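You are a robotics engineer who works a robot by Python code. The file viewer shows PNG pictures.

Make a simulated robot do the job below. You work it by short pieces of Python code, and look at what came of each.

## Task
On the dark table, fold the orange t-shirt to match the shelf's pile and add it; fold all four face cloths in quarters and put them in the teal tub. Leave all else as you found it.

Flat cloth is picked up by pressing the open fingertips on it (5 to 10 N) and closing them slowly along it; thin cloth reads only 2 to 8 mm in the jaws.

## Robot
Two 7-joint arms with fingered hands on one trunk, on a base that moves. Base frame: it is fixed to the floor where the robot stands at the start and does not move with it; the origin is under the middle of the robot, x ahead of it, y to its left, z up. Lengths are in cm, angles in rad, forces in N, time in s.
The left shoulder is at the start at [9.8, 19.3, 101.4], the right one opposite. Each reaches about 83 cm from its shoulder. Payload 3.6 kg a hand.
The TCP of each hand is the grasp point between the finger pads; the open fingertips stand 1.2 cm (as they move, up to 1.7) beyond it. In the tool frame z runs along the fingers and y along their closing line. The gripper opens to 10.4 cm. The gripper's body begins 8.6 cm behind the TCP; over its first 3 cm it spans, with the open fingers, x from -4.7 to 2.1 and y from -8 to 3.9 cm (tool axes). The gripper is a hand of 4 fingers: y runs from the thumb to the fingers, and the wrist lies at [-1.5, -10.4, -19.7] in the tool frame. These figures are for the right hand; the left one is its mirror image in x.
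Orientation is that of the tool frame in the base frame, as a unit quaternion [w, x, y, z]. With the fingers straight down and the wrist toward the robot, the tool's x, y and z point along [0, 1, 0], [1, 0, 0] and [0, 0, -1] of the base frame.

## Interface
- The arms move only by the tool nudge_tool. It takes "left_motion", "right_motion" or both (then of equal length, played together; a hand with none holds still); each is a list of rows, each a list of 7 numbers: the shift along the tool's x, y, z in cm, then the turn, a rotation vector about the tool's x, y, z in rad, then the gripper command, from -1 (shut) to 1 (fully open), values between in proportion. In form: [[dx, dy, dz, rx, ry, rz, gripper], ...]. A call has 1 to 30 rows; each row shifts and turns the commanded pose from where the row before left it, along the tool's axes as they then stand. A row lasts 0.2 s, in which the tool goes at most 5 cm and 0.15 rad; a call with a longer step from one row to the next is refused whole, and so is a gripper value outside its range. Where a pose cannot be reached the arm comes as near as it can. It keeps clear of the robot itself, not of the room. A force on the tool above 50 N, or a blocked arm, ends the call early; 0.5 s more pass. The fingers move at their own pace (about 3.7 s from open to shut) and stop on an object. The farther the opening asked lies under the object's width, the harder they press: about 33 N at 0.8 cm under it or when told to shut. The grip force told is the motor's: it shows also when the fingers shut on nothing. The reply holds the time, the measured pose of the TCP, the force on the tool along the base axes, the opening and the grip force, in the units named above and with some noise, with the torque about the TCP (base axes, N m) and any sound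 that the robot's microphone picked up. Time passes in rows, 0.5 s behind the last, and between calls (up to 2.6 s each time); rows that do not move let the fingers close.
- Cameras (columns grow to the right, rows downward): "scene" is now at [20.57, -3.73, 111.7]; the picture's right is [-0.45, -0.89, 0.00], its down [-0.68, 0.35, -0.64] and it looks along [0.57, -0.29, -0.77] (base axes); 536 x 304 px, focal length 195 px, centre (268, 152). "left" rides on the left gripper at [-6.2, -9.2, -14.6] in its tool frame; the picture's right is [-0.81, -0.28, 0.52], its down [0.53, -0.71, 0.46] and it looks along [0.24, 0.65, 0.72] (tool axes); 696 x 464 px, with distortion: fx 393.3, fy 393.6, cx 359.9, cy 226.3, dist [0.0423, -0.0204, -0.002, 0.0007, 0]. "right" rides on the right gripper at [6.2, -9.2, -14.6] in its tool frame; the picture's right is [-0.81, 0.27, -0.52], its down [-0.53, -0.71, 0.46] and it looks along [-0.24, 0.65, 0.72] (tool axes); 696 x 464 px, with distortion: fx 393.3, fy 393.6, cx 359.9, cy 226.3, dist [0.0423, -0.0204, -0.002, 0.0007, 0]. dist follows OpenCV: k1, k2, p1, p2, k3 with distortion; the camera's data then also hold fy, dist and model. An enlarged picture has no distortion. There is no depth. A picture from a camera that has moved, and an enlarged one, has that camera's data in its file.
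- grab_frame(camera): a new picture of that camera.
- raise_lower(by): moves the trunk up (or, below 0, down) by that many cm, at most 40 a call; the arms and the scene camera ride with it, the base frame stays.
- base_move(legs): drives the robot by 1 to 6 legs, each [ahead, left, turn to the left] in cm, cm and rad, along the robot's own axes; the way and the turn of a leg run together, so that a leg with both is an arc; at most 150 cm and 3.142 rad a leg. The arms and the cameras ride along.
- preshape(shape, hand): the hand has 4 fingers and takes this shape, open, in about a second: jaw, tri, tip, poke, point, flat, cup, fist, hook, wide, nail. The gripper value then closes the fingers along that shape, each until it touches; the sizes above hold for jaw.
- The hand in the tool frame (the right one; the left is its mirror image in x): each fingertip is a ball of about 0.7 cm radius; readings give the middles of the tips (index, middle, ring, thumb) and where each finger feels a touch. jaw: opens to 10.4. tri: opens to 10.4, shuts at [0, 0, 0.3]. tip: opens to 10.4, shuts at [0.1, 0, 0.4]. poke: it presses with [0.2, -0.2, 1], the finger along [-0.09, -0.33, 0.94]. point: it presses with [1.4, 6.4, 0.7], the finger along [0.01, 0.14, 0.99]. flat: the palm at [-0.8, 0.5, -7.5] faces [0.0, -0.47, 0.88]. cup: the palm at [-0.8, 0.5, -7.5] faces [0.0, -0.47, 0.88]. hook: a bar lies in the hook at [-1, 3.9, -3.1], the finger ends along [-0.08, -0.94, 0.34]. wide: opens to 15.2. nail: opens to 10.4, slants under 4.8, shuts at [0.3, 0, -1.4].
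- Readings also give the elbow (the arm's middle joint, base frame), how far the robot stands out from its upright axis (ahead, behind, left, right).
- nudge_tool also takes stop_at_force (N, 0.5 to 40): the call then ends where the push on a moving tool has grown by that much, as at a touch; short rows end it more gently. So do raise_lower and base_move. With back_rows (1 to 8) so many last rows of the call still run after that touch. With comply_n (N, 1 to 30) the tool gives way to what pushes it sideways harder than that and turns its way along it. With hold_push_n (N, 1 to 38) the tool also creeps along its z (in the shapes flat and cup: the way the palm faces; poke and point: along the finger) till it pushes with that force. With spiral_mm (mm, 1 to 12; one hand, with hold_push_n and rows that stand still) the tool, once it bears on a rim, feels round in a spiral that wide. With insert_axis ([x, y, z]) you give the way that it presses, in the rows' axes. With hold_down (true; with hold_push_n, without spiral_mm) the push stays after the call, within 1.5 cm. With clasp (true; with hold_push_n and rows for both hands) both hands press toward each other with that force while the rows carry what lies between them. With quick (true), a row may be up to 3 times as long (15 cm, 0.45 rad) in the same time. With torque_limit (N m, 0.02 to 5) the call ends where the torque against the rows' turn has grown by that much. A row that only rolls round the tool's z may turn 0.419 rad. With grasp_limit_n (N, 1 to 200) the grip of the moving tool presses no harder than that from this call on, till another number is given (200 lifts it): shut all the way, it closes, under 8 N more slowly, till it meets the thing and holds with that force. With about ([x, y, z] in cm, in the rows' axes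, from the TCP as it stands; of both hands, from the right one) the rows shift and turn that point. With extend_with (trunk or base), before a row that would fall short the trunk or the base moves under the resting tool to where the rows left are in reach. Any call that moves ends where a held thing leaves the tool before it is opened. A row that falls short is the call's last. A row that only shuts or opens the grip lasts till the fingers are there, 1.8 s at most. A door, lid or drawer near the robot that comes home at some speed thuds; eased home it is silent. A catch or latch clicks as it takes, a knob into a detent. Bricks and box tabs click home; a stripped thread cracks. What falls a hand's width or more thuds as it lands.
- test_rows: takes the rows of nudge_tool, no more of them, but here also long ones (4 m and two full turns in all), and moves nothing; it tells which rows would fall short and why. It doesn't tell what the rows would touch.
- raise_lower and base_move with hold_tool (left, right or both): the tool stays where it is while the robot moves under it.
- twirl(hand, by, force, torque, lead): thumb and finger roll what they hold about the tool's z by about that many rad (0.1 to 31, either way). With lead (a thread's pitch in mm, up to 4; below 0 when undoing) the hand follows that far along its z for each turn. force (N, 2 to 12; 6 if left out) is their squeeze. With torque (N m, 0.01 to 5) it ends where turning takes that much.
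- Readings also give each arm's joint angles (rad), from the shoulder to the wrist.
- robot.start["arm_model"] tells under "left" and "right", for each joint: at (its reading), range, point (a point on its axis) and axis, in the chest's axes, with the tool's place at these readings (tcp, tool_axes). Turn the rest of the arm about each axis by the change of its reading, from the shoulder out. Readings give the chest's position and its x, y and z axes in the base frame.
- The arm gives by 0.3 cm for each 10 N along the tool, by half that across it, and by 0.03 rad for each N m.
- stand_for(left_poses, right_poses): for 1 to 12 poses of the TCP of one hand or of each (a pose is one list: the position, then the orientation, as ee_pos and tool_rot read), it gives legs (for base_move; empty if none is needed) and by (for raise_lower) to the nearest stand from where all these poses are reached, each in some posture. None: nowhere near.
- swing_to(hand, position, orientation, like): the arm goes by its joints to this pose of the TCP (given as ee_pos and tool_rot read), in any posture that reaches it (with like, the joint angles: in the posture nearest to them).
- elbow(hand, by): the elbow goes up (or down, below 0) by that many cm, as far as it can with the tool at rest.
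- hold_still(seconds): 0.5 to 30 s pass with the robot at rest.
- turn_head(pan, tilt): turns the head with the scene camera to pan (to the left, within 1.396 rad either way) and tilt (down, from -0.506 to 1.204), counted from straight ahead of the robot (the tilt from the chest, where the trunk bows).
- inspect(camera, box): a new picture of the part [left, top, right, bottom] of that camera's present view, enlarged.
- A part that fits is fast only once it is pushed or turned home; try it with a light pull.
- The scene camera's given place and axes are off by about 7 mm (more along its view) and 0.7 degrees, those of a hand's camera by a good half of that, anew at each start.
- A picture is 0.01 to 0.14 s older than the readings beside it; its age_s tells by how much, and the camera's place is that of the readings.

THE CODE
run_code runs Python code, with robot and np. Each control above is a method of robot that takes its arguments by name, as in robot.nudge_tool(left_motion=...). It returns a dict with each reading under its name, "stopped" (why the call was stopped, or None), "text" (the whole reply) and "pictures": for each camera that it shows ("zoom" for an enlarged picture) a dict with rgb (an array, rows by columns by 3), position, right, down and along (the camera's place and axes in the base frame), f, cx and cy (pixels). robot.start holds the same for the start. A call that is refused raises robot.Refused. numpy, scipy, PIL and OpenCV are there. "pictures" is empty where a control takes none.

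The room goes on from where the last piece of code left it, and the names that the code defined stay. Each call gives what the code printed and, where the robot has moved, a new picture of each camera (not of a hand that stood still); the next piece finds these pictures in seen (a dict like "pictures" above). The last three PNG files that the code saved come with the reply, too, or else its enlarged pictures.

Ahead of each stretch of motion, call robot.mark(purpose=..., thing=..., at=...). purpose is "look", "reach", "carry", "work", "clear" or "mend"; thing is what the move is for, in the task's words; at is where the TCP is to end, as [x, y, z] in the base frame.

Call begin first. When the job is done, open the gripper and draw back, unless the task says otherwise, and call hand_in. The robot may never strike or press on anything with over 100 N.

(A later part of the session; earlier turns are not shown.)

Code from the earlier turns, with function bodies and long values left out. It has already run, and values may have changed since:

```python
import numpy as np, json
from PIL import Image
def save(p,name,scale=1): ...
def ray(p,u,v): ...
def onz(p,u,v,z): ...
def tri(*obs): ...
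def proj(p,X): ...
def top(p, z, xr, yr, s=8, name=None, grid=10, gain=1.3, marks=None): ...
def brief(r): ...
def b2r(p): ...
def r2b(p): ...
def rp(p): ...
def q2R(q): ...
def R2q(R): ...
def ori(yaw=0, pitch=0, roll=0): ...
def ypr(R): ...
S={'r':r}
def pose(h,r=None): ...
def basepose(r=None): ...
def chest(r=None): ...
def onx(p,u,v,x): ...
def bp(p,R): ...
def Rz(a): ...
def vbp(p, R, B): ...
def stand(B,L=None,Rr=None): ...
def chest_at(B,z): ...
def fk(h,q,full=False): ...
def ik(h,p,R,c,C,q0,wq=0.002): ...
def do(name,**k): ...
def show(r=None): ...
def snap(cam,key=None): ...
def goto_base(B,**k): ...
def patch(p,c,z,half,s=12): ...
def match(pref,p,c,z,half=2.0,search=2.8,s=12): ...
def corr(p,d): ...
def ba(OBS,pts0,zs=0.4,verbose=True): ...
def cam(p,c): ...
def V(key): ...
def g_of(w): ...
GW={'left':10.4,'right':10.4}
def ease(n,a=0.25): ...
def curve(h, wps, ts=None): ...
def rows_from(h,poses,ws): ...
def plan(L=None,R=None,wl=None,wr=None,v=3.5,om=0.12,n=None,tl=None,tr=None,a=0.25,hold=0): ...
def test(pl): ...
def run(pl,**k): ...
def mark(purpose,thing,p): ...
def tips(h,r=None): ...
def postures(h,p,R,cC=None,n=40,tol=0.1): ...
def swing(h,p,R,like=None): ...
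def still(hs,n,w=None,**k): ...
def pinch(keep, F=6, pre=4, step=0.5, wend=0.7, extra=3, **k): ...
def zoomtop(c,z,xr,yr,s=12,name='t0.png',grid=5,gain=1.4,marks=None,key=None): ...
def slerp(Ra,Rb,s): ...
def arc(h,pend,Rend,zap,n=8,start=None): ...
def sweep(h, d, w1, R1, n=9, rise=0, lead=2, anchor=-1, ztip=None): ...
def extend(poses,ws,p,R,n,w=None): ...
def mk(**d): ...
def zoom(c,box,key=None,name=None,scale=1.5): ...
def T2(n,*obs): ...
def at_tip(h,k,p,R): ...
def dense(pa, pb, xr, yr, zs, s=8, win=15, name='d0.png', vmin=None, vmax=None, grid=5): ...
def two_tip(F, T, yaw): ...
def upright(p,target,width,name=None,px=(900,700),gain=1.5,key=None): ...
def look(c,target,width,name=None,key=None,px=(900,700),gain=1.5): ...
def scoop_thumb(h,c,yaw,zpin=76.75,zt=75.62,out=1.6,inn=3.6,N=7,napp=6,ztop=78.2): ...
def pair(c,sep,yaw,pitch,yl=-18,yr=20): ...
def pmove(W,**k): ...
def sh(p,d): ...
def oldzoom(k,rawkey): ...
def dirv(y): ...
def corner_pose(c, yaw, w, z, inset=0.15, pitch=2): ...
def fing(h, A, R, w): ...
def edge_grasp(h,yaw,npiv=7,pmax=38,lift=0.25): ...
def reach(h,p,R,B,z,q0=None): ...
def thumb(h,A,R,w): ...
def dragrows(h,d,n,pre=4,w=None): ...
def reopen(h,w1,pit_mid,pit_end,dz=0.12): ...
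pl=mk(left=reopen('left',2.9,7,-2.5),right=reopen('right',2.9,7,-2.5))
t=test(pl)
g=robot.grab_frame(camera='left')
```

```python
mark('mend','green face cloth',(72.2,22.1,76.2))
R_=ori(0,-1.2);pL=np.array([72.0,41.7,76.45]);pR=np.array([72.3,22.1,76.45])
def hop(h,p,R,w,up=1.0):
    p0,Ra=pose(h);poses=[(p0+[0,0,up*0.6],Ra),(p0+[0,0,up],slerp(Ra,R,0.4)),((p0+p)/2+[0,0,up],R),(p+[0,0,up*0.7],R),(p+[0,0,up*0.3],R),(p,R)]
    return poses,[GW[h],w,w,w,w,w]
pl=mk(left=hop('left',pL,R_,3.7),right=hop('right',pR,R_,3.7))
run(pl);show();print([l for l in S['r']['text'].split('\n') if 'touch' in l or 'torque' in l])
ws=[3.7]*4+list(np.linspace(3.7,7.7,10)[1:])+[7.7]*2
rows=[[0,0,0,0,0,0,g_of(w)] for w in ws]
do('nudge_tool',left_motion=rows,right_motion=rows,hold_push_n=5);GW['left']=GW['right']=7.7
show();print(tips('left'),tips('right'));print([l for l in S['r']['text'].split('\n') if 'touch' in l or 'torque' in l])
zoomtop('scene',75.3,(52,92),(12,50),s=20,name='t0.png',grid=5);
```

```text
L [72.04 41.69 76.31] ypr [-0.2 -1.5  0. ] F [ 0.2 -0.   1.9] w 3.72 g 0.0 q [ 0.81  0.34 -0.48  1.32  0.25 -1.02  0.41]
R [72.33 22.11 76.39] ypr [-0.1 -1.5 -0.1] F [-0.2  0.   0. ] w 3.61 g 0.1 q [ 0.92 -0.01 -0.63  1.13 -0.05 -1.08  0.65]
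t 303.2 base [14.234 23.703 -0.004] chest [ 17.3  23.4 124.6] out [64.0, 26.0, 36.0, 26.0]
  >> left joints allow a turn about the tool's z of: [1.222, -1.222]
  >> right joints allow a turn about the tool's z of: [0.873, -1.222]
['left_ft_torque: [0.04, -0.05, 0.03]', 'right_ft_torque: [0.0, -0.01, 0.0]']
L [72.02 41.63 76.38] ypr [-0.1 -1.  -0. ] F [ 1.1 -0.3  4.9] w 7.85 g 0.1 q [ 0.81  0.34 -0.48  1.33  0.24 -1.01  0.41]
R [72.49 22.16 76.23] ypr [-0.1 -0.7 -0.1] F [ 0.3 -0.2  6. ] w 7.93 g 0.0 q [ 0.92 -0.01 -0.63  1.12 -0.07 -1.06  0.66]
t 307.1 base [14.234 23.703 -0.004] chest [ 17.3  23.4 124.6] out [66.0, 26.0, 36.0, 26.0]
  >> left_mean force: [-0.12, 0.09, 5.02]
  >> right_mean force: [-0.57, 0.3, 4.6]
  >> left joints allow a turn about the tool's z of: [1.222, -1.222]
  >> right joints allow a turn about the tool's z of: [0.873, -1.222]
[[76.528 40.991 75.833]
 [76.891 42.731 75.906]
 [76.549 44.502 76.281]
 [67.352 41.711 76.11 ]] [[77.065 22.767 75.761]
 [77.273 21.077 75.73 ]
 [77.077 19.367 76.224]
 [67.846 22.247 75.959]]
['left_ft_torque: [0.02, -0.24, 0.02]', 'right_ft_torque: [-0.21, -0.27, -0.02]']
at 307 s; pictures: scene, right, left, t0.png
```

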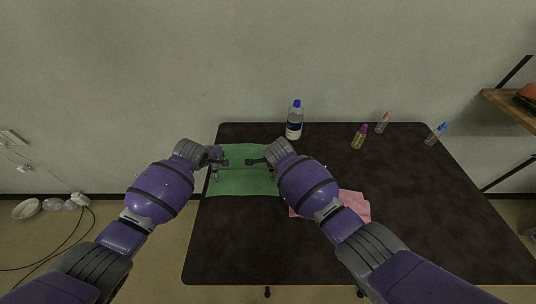

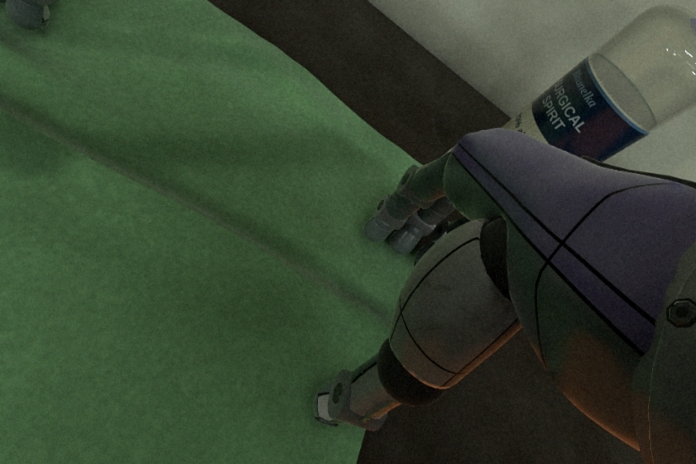

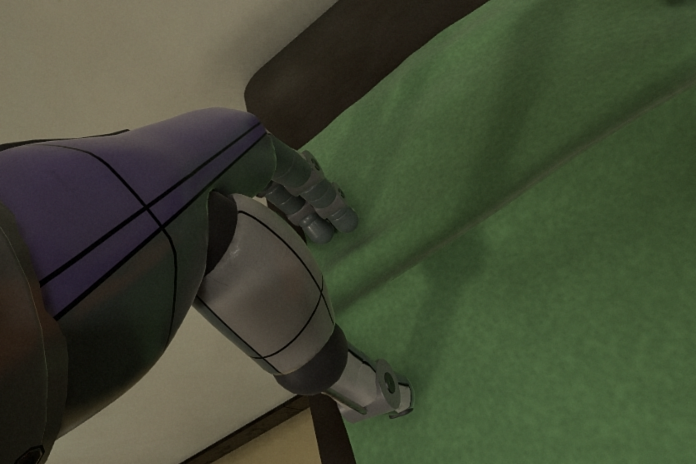

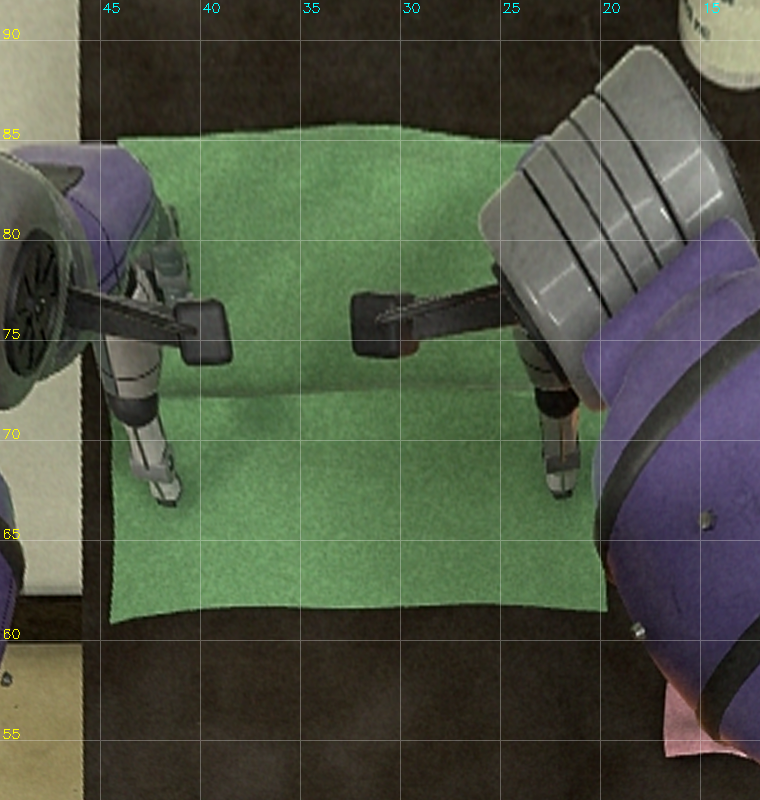

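```python
mark('work','green face cloth',(73.6,22.1,76.2))
def narrow(h,w1,pit,n=6):
    p0,Ra=pose(h);w0=GW[h];A=p0+Ra@[0,w0/2+0.75,0.37]+[0,0,0.05];poses=[];ws=[]
    for i in range(1,n+1):
        w=w0+(w1-w0)*i/n;wa=w0+(w1-w0)*max(0,i-0.5)/n;R=ori(0,-1.8);poses.append((A-R@[0,wa/2+0.75,0.37],R));ws.append(w)
    for s in (0.5,1):
        R=ori(0,-1.8+(pit+1.8)*s);poses.append((A-R@[0,w1/2+0.75,0.37],R));ws.append(w1)
    return poses,ws
run(mk(left=narrow('left',5.0,0.0),right=narrow('right',5.0,0.0)))
def rep(): print([l for l in S['r']['text'].split('\n') if 'touch' in l or 'torque' in l]);print(np.round(tips('left')[[0,1,3]],2).tolist(),np.round(tips('right')[[0,1,3]],2).tolist())
rep()
ws=[5.0]*3+list(np.linspace(5.0,3.0,6)[1:])+[3.0]
rows=[[0,0,0,0,0,0,g_of(w)] for w in ws]
do('nudge_tool',left_motion=rows,right_motion=rows,hold_push_n=9);GW['left']=GW['right']=3.0
show();rep()
zoomtop('scene',75.3,(52,92),(12,50),s=20,name='t0.png',grid=5);
```

```text
['left_ft_torque: [0.03, -0.1, 0.0]', 'right_ft_torque: [-0.13, -0.12, 0.0]']
[[76.61, 41.07, 75.85], [76.62, 42.75, 75.83], [70.08, 41.7, 75.98]] [[76.89, 22.74, 75.73], [76.87, 20.98, 75.72], [70.39, 22.19, 75.99]]
L [73.39 41.62 76.16] ypr [-0.1 -0.1 -0.2] F [ 0.3  0.4 12. ] w 1.69 g 0.7 q [ 0.84  0.31 -0.48  1.24  0.24 -0.96  0.39]
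R [73.76 22.18 76.08] ypr [ 0.1 -0.3  0.1] F [ 0.4 -0.2 11.9] w 2.05 g 0.7 q [ 0.98  0.   -0.69  1.03 -0.01 -1.    0.7 ]
t 312.9 base [14.234 23.703 -0.004] chest [ 17.1  23.4 124.7] out [65.0, 26.0, 35.0, 26.0]
  >> left_mean force: [0.6, -0.31, 8.26]
  >> left_touch: [-, -, -, [-0.38, -1.47, 1.15]]
  >> right_mean force: [0.17, -0.03, 8.28]
  >> left joints allow a turn about the tool's z of: [1.222, -1.396]
  >> right joints allow a turn about the tool's z of: [0.873, -1.047]
['left_ft_torque: [0.02, -0.02, 0.0]', 'left_touch: [-, -, -, [-0.38, -1.47, 1.15]]', 'right_ft_torque: [-0.07, -0.06, -0.01]']
[[74.68, 41.17, 75.81], [74.82, 42.67, 75.86], [72.24, 41.62, 75.96]] [[75.2, 22.76, 75.8], [75.36, 21.08, 75.7], [72.44, 22.2, 75.98]]
at 313 s; pictures: scene, right, left, t0.png
```

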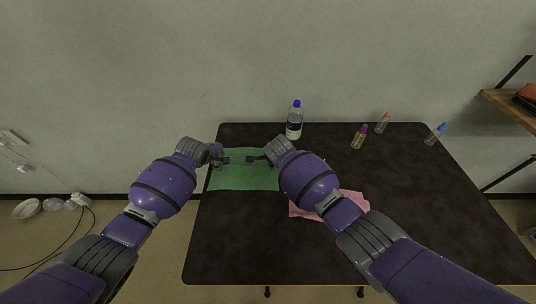

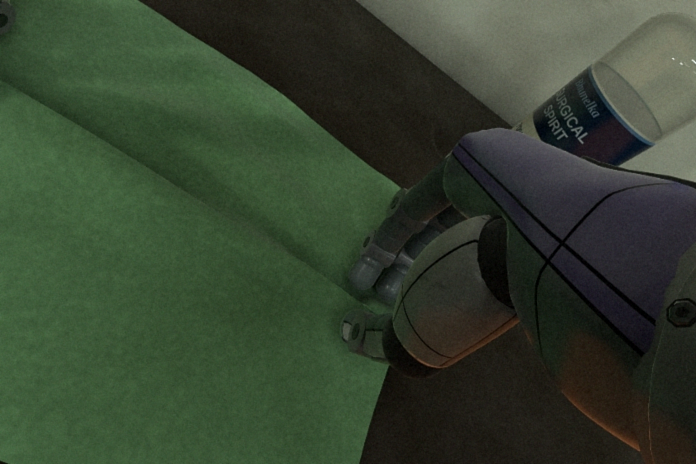

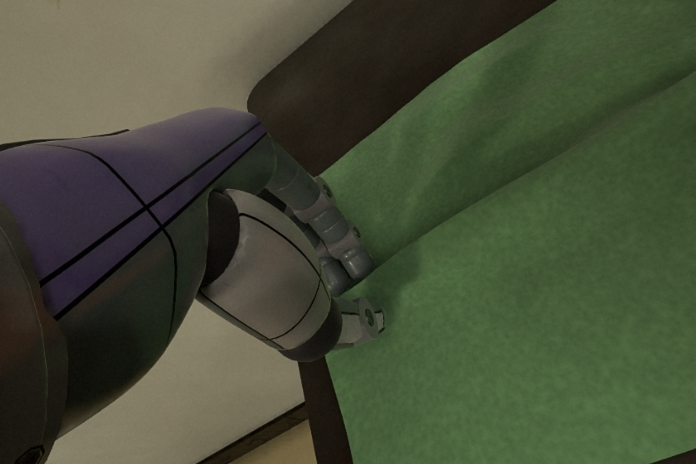

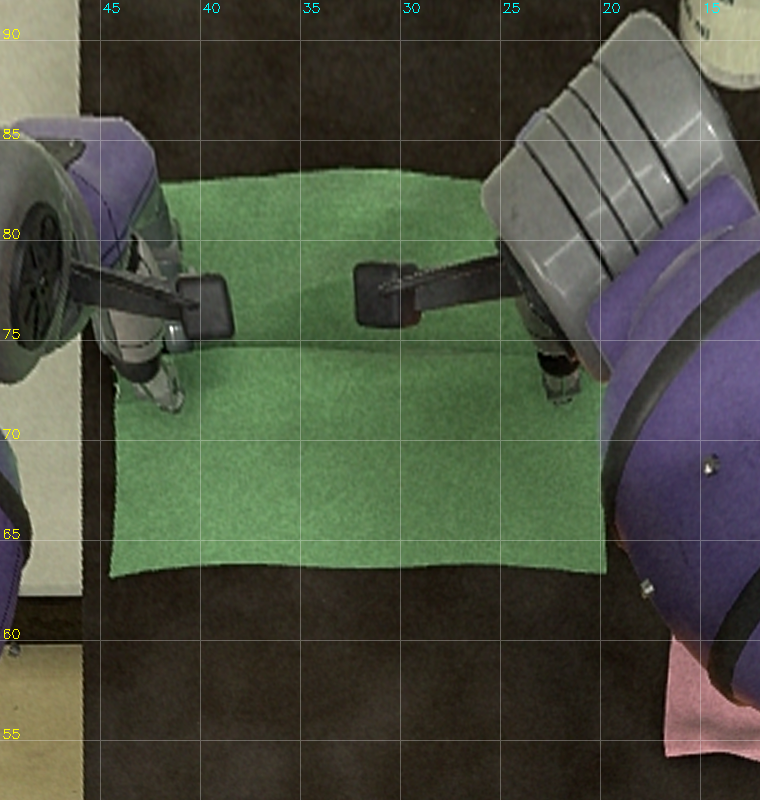

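```python
look('left',pose('left')[0]+[0,-2,0],14,'a.png',gain=1.8);look('right',pose('right')[0]+[0,2,0],14,'b.png',gain=2.0);
look('scene',(73.5,38,76),20,'c.png');
```

```text
at 313 s; pictures: a.png, b.png, c.png
```

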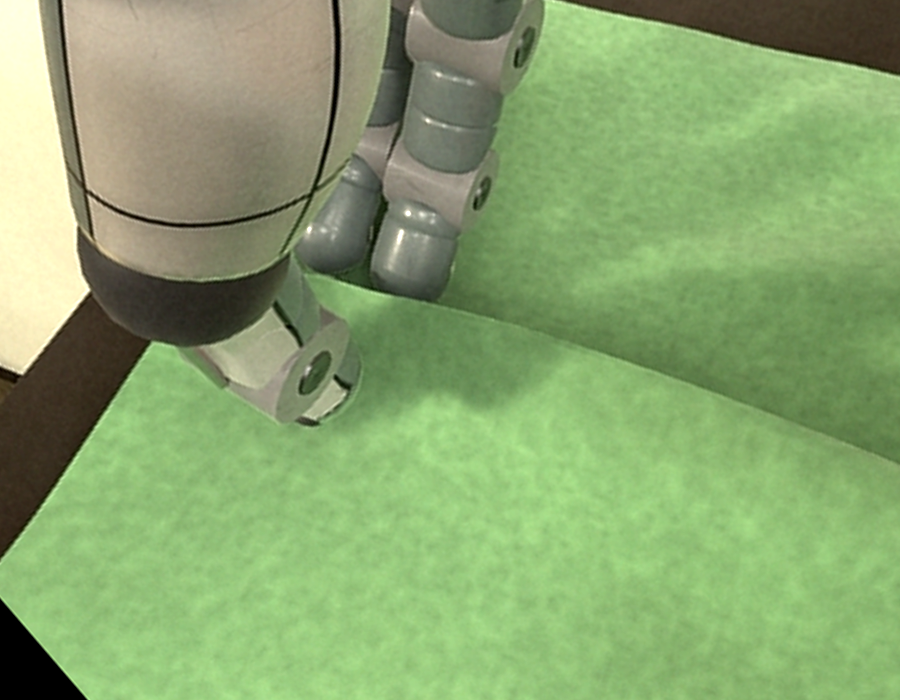

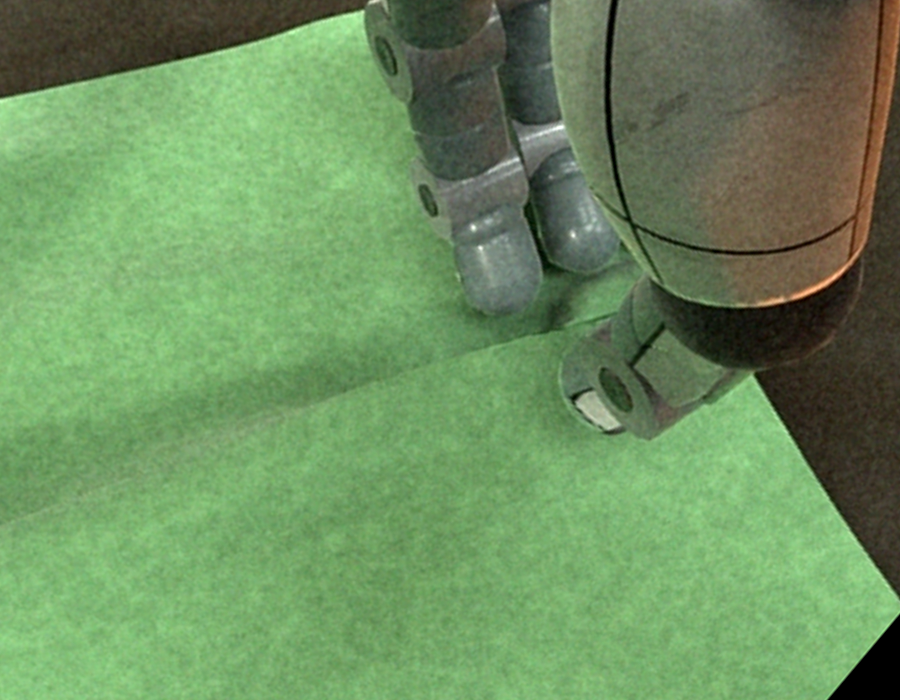

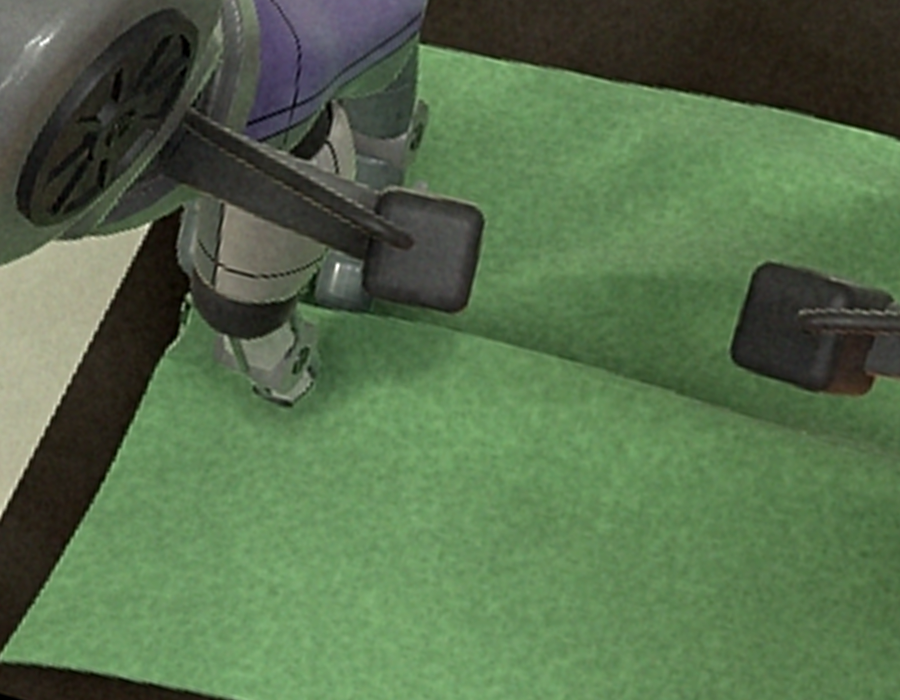

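```python
rows=[[0,0,0,0,0,0,g_of(w)] for w in (2.5,2.0,1.5,1.2)]+[[0,0,0,0,0,0,-1]]*5
do('nudge_tool',left_motion=rows,right_motion=rows,hold_push_n=7,grasp_limit_n=16);GW['left']=GW['right']=0
show();rep()
pL,RL=pose('left');pR,RR_=pose('right')
mark('work','green face cloth',(73.6,22.1,89))
pl=plan(L=[(pL+[0,0,3],ori(0,3)),(np.array([73.5,41.7,89]),ori(-5,28))],R=[(pR+[0,0,3],ori(0,3)),(np.array([73.5,22.1,89]),ori(5,28))],wl=0,wr=0,v=1.8,om=0.07)
t=test(pl)
if 'short' not in t: run(pl)
show()
look('scene',(73.5,32,83),36,'a.png');look('left',(73.5,28,83),26,'b.png');look('right',(73.5,36,83),26,'c.png');
```

```text
L [73.35 41.66 76.16] ypr [-0.1 -0.3 -0.2] F [ 1.1 -0.2  6.2] w 0.99 g 15.5 q [ 0.84  0.32 -0.48  1.25  0.25 -0.97  0.39]
R [73.73 22.19 76.16] ypr [ 0.1 -0.6  0.1] F [0.  1.2 6.3] w 0.78 g 16.2 q [ 0.98  0.   -0.69  1.04 -0.01 -1.02  0.69]
t 316.6 base [14.234 23.703 -0.004] chest [ 17.2  23.4 124.7] out [65.0, 26.0, 35.0, 26.0]
  >> left_mean force: [0.29, -0.45, 6.64]
  >> right_mean force: [0.02, 0.12, 6.96]
  >> left joints allow a turn about the tool's z of: [1.222, -1.396]
  >> right joints allow a turn about the tool's z of: [0.873, -1.047]
['left_ft_torque: [-0.03, -0.06, 0.02]', 'right_ft_torque: [-0.02, -0.07, -0.01]']
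[[74.45, 41.07, 75.79], [74.34, 42.75, 75.91], [73.11, 41.43, 76.23]] [[74.77, 22.67, 75.76], [74.68, 21.16, 75.87], [73.34, 22.26, 76.07]]
test(11 rows): every row is in reach
left fingertips at the last pose, as now bent (base frame): [[84.5, 9.9, 88.8], [85.2, 11.4, 88.8], [85.6, 13.1, 88.9], [83.5, 10.8, 88.5]]
right fingertips at the last pose, as now bent (base frame): [[77.5, -7.1, 88.6], [76.9, -8.5, 88.7], [76.0, -10.0, 88.8], [76.0, -7.0, 88.3]]
L [73.55 41.66 88.58] ypr [-5.2 27.7  0.3] F [ 0.2 -0.3 -0.5] w 0.75 g 15.7 q [ 0.61  0.44 -0.36  1.76  0.06 -0.76  0.48]
R [73.42 22.05 88.56] ypr [ 4.9 28.  -0.5] F [-0.5 -1.1  0.9] w 0.65 g 16.0 q [ 0.78  0.18 -0.73  1.64 -0.35 -0.96  0.83]
t 319.3 base [14.234 23.703 -0.004] chest [ 17.3  23.4 124.7] out [63.0, 26.0, 39.0, 30.0]
  >> left joints allow a turn about the tool's z of: [0.873, -1.396]
  >> right joints allow a turn about the tool's z of: [1.047, -4.014]
at 321 s; pictures: scene, right, left, a.png, b.png, c.png
```

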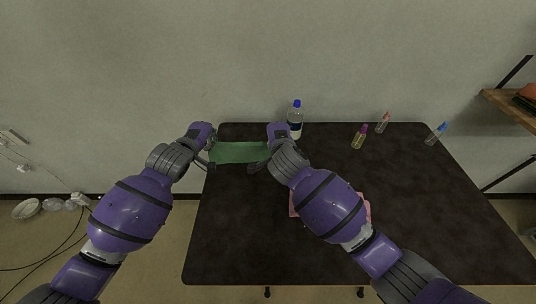

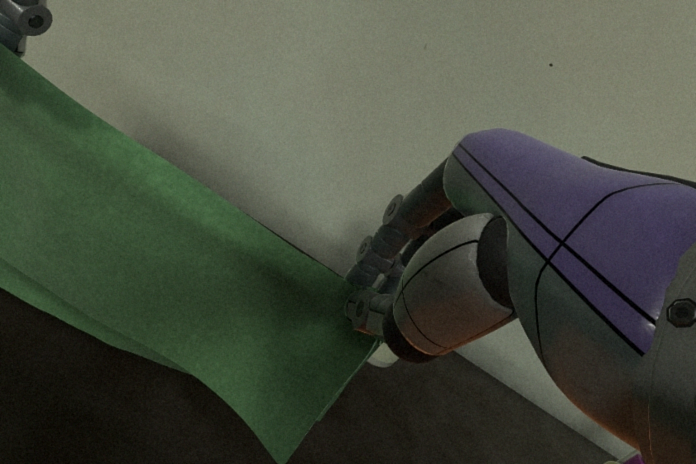

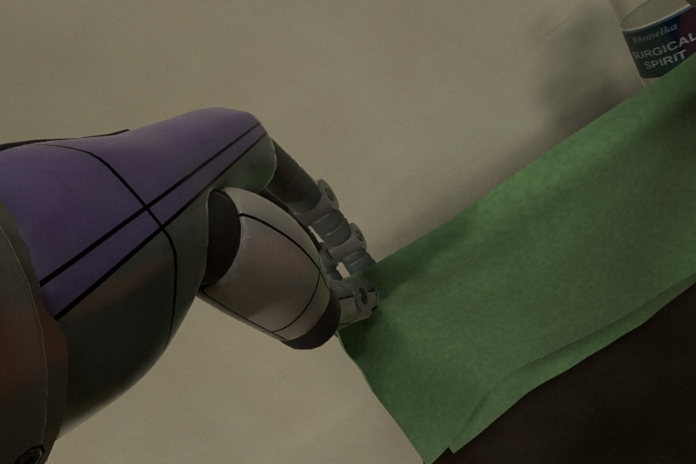

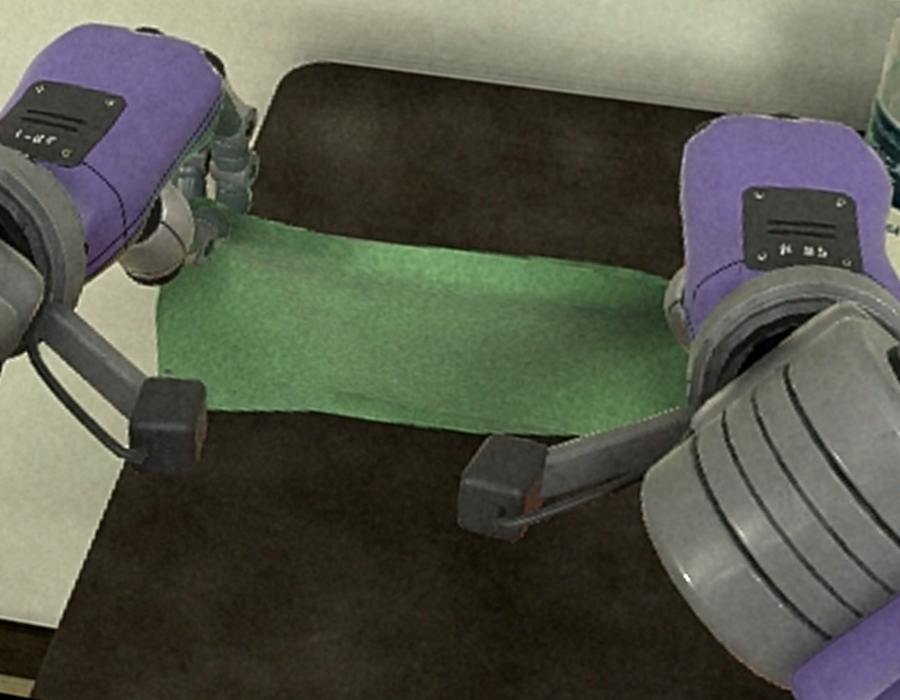

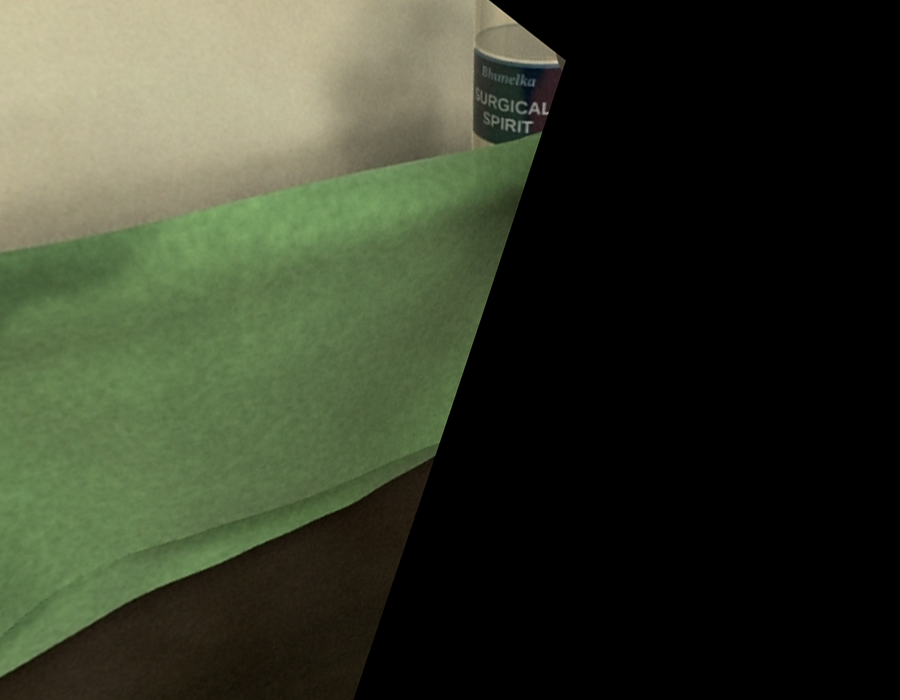

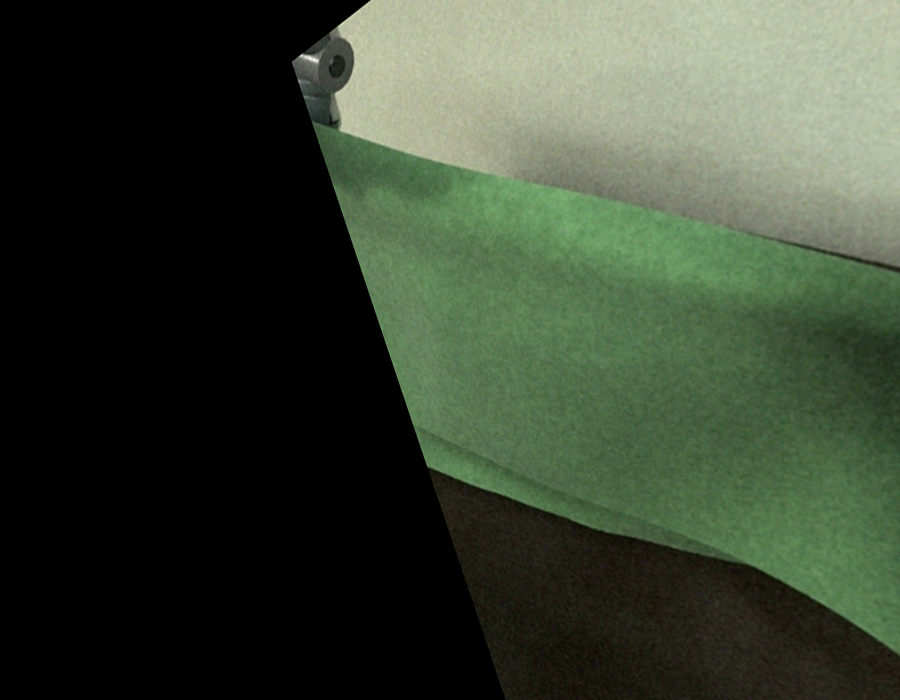

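```python
mark('work','green face cloth',(57,22.1,76.8))
W=[((72.3,85.6),32),((68.5,81.3),36),((62.5,77.9),38),((57.5,76.9),38)]
pl=plan(L=[(np.array([x,41.8,z]),ori(-5,p)) for (x,z),p in W],R=[(np.array([x,22.0,z]),ori(5,p)) for (x,z),p in W],wl=0,wr=0,v=1.8,om=0.07)
t=test(pl)
if 'short' not in t: run(pl)
show();rep()
zoomtop('scene',75.5,(48,80),(12,50),s=20,name='t0.png',grid=5);
look('left',(60,36,76),24,'b.png');look('right',(60,28,76),24,'c.png',gain=1.8);
```

```text
test(16 rows): every row is in reach
left fingertips at the last pose, as now bent (base frame): [[69.6, 16.0, 77.3], [70.1, 17.7, 77.2], [70.6, 19.3, 77.3], [68.7, 17.1, 76.7]]
right fingertips at the last pose, as now bent (base frame): [[62.7, -1.0, 77.2], [62.0, -2.6, 77.2], [61.1, -4.0, 77.2], [61.3, -1.1, 76.7]]
L [57.49 41.77 76.91] ypr [-4.9 37.9 -0.1] F [ 0.3 -0.4 -0.3] w 0.75 g 15.9 q [-0.04  0.18 -0.08  1.8  -0.35 -0.08  0.5 ]
R [57.49 21.93 76.88] ypr [ 5.  37.7  0.3] F [-0.4 -1.7  1.3] w 0.65 g 16.3 q [ 0.23  0.23 -0.76  1.68 -1.25 -0.68  1.47]
t 324.3 base [14.234 23.703 -0.004] chest [ 17.4  23.4 124.6] out [46.0, 26.0, 32.0, 31.0]
  >> left joints allow a turn about the tool's z of: [2.094, -0.175]
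  >> right joints allow a turn about the tool's z of: [0.349, -2.269]
['left_ft_torque: [0.01, -0.02, 0.02]', 'right_ft_torque: [0.15, 0.13, 0.25]']
[[58.53, 41.08, 77.29], [58.27, 42.81, 77.34], [57.32, 41.67, 76.82]] [[58.52, 22.62, 77.26], [58.4, 20.87, 77.18], [57.21, 22.12, 76.62]]
at 324 s; pictures: scene, right, left, t0.png, b.png, c.png
```

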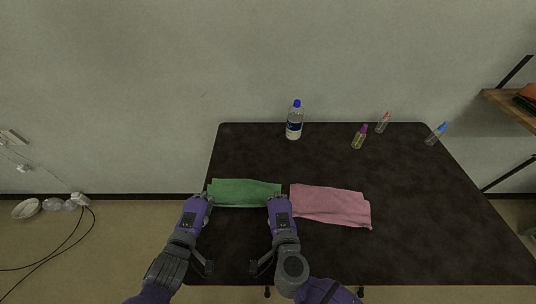

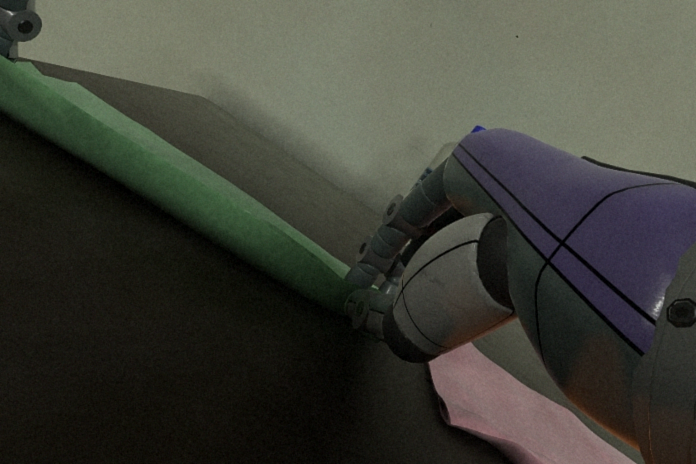

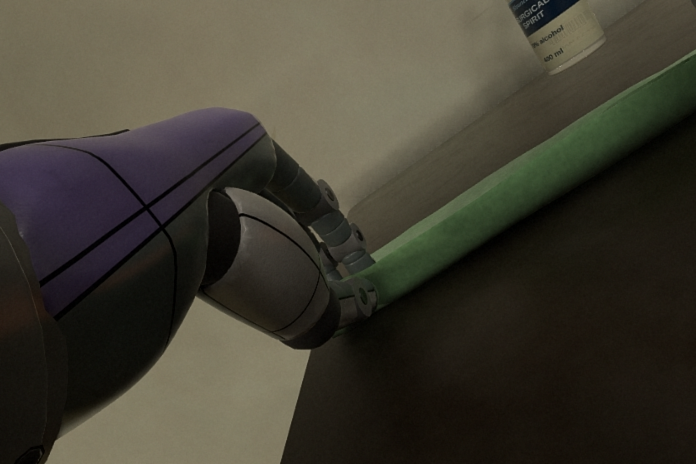

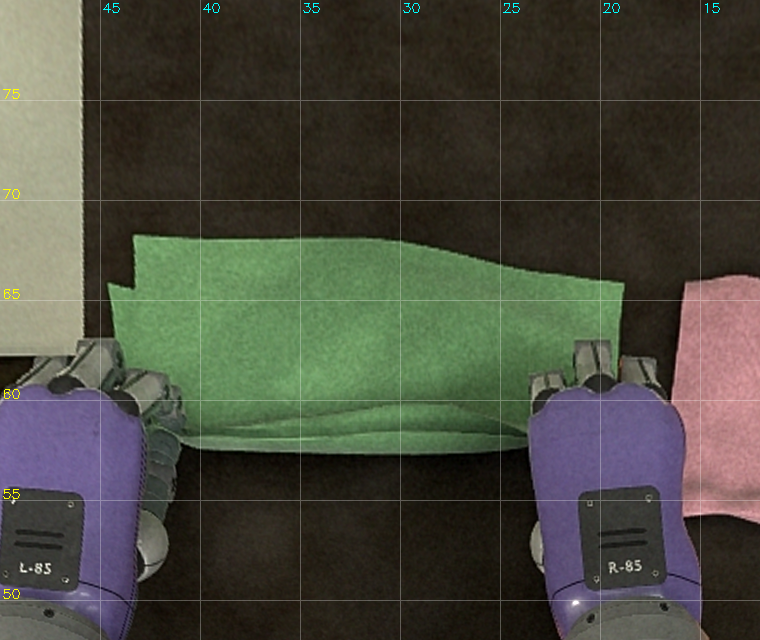

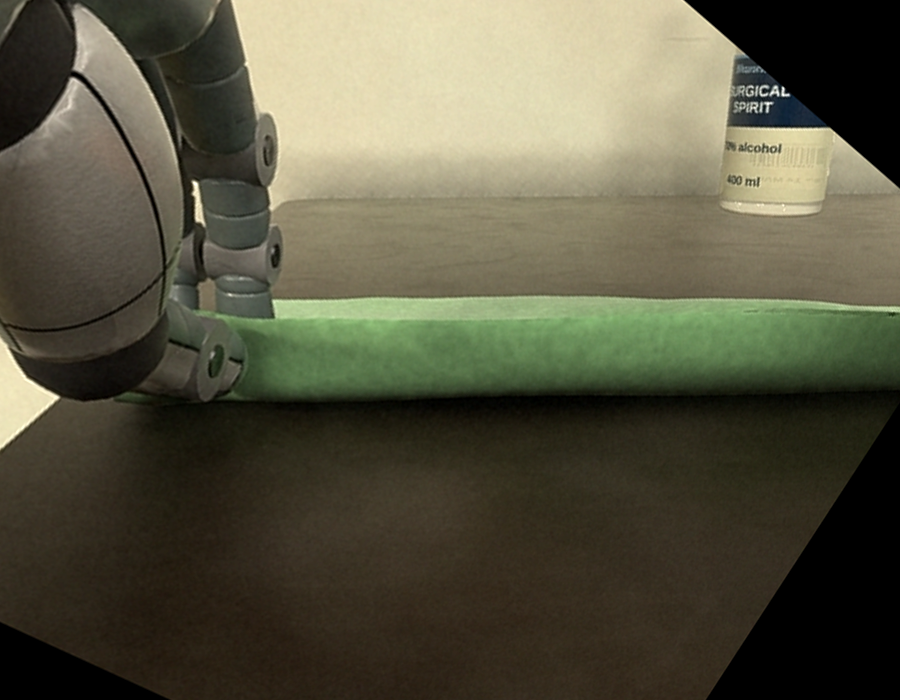

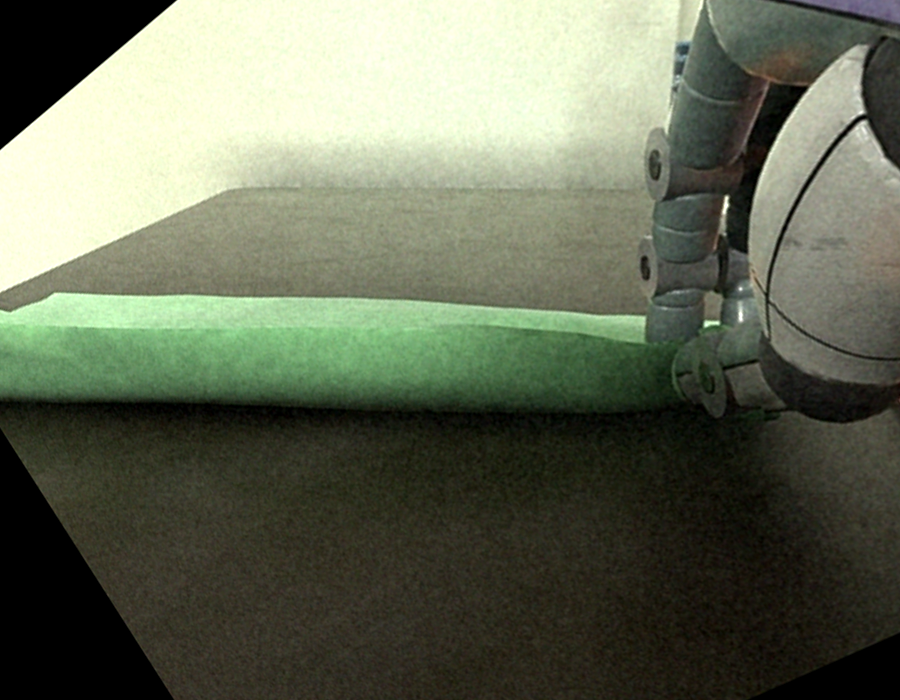

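```python
mark('clear','green face cloth',(52,22,84))
def release(h,yaw,pend,Rend,n2=6,d=4.5,w=5.0,pit=36):
    ps,ws=sweep(h,-dirv(yaw)*d,w,ori(yaw,pit),n=12,lead=5,anchor=-1)
    return extend(ps,ws,pend,Rend,n2)
pl=mk(left=release('left',-5,(54,42,83),ori(-10,22)),right=release('right',5,(54,20,83),ori(10,22)))
t=test(pl)
if 'short' not in t: run(pl)
show()
zoomtop('scene',75.5,(48,80),(12,50),s=20,name='t0.png',grid=5);
look('left',(60,32,76),26,'b.png');look('right',(60,32,76),26,'c.png',gain=1.8);
```

```text
test(18 rows): every row is in reach
left fingertips at the last pose, as now bent (base frame): [[66.4, 17.5, 83.1], [67.1, 19.1, 83.1], [67.7, 20.6, 83.2], [65.6, 18.6, 82.9]]
right fingertips at the last pose, as now bent (base frame): [[58.8, -1.5, 83.1], [58.1, -3.1, 83.0], [57.4, -4.5, 83.2], [57.3, -1.5, 82.9]]
L [53.9  41.97 82.94] ypr [-9.7 21.9 -0. ] F [ 0.3 -0.3 -0.2] w 4.89 g 0.1 q [-0.04  0.58 -0.23  2.2  -0.05 -0.67  0.55]
R [53.92 20.01 82.99] ypr [10.3 22.1 -0.2] F [-0.4 -1.   0.6] w 4.78 g 0.1 q [ 0.27  0.4  -0.77  2.13 -0.5  -1.    0.84]
t 328.4 base [14.234 23.703 -0.004] chest [ 17.3  23.4 124.7] out [45.0, 26.0, 43.0, 37.0]
  >> left joints allow a turn about the tool's z of: [0.873, -0.698]
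  >> right joints allow a turn about the tool's z of: [0.524, -5.411]
at 328 s; pictures: scene, right, left, t0.png, b.png, c.png
```

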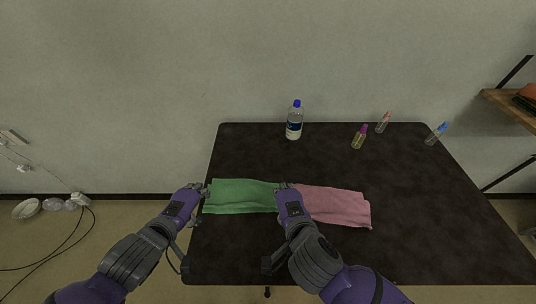

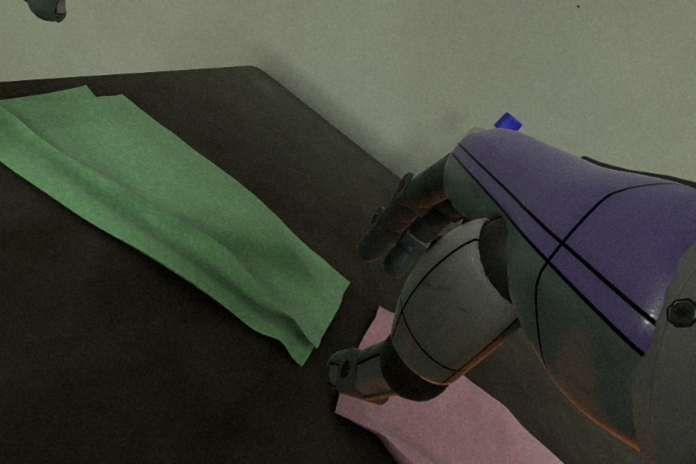

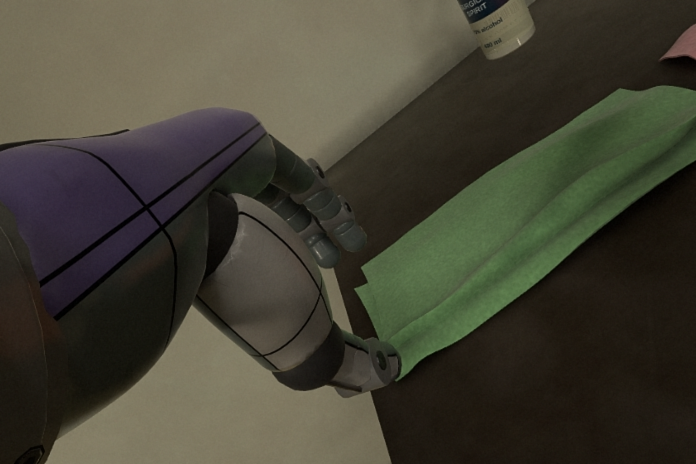

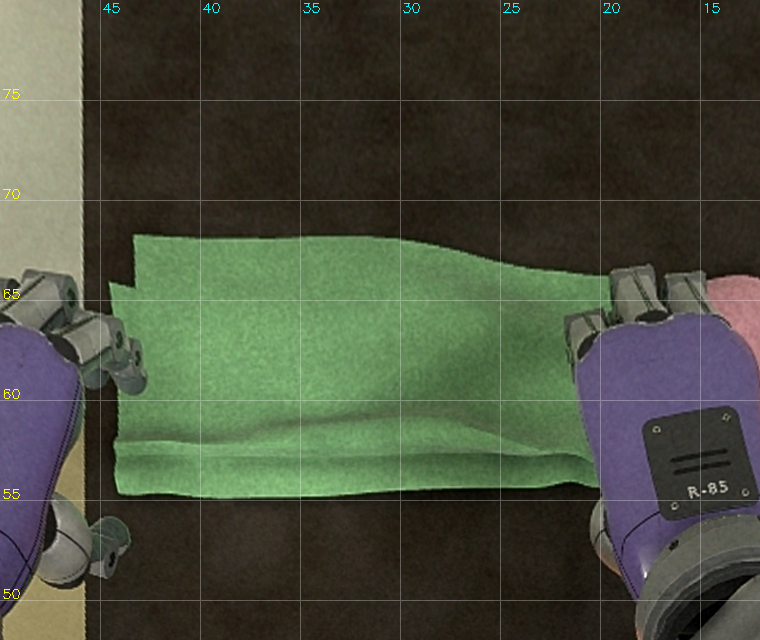

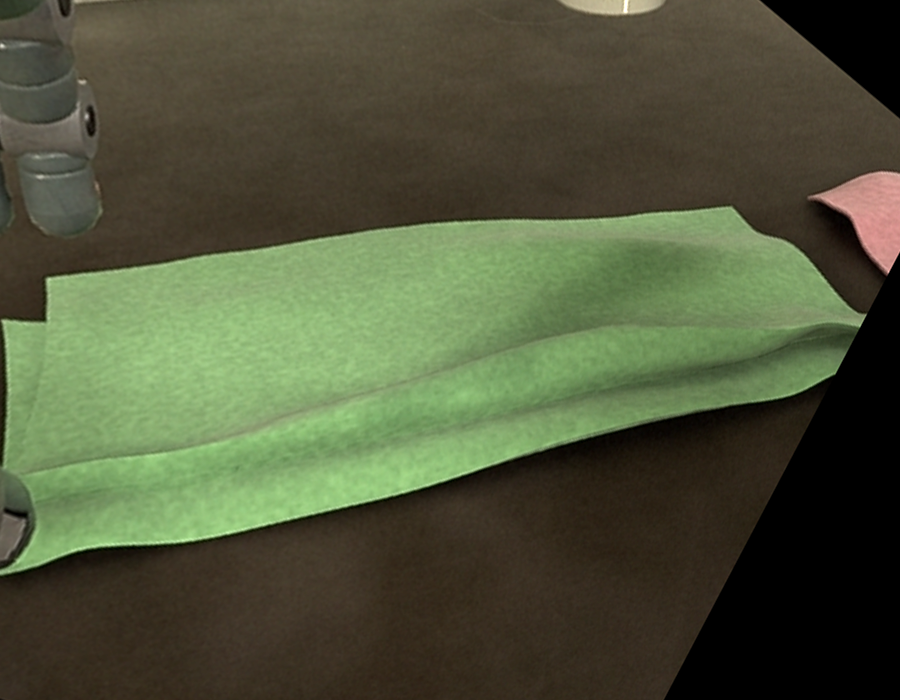

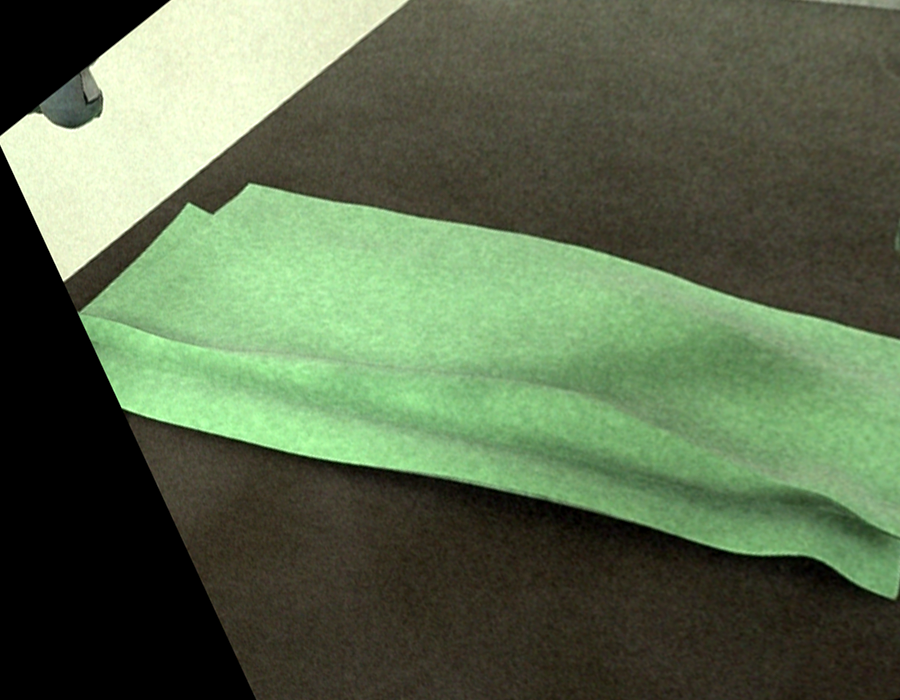

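```python
pR=np.array([58.3,4.4,77.0]);RR_=ori(82.5,0);pL=np.array([61.0,31.8,77.6]);RL=ori(-90,0)
mark('reach','pink face cloth',pR)
pl=plan(L=[(np.array([59,35,83.5]),ori(-60,8)),(pL+[0,0,2],RL),(pL,RL)],R=[(np.array([57,8,83.5]),ori(55,8)),(pR+[0,0,2],RR_),(pR,RR_)],wl=5.3,wr=5.3,v=3.0,om=0.13)
t=test(pl)
if 'short' not in t: run(pl)
show();rep()
a=top(cam(snap('right'),'right'),75.5,(46,74),(-14,22),20,None,5,1.7,marks=list(tips('right')))
b=top(cam(snap('left'),'left'),75.5,(46,74),(14,50),20,None,5,1.5,marks=list(tips('left')))
Image.fromarray(np.hstack([b,a])).save('a.png')
zoomtop('scene',75.5,(46,74),(-14,50),s=16,name='t0.png',grid=5,marks=list(tips('right'))+list(tips('left')));
```

```text
test(15 rows): every row is in reach
left fingertips at the last pose, as now bent (base frame): [[66.8, 3.7, 77.3], [68.3, 3.1, 77.3], [69.9, 2.3, 77.7], [69.8, 9.5, 77.4]]
right fingertips at the last pose, as now bent (base frame): [[56.7, -14.8, 76.6], [58.2, -15.7, 76.6], [59.6, -16.4, 77.0], [54.0, -20.7, 76.7]]
L [61.07 31.79 77.66] ypr [-90.    0.2   0. ] F [ 0.5 -0.1  0.1] w 5.2 g 0.1 q [ 1.1   0.57 -1.09  1.33  1.52 -1.04 -1.14]
R [58.21  4.36 77.01] ypr [82.5  0.3  0.1] F [-0.2  0.1  0. ] w 5.15 g 0.0 q [ 1.12  0.88 -1.25  1.44  1.77 -0.85 -1.23]
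t 331.7 base [14.234 23.703 -0.004] chest [ 17.3  23.4 124.7] out [53.0, 26.0, 42.0, 49.0]
  >> left joints allow a turn about the tool's z of: [2.094, -4.363]
  >> right joints allow a turn about the tool's z of: [0.524, -2.269]
['left_ft_torque: [0.05, 0.05, -0.04]', 'right_ft_torque: [-0.02, 0.01, -0.01]']
[[60.51, 28.42, 77.25], [62.16, 28.48, 77.21], [61.12, 35.31, 77.34]] [[58.06, 7.77, 76.66], [59.76, 7.52, 76.61], [57.75, 0.95, 76.71]]
at 332 s; pictures: scene, right, left, a.png, t0.png
```

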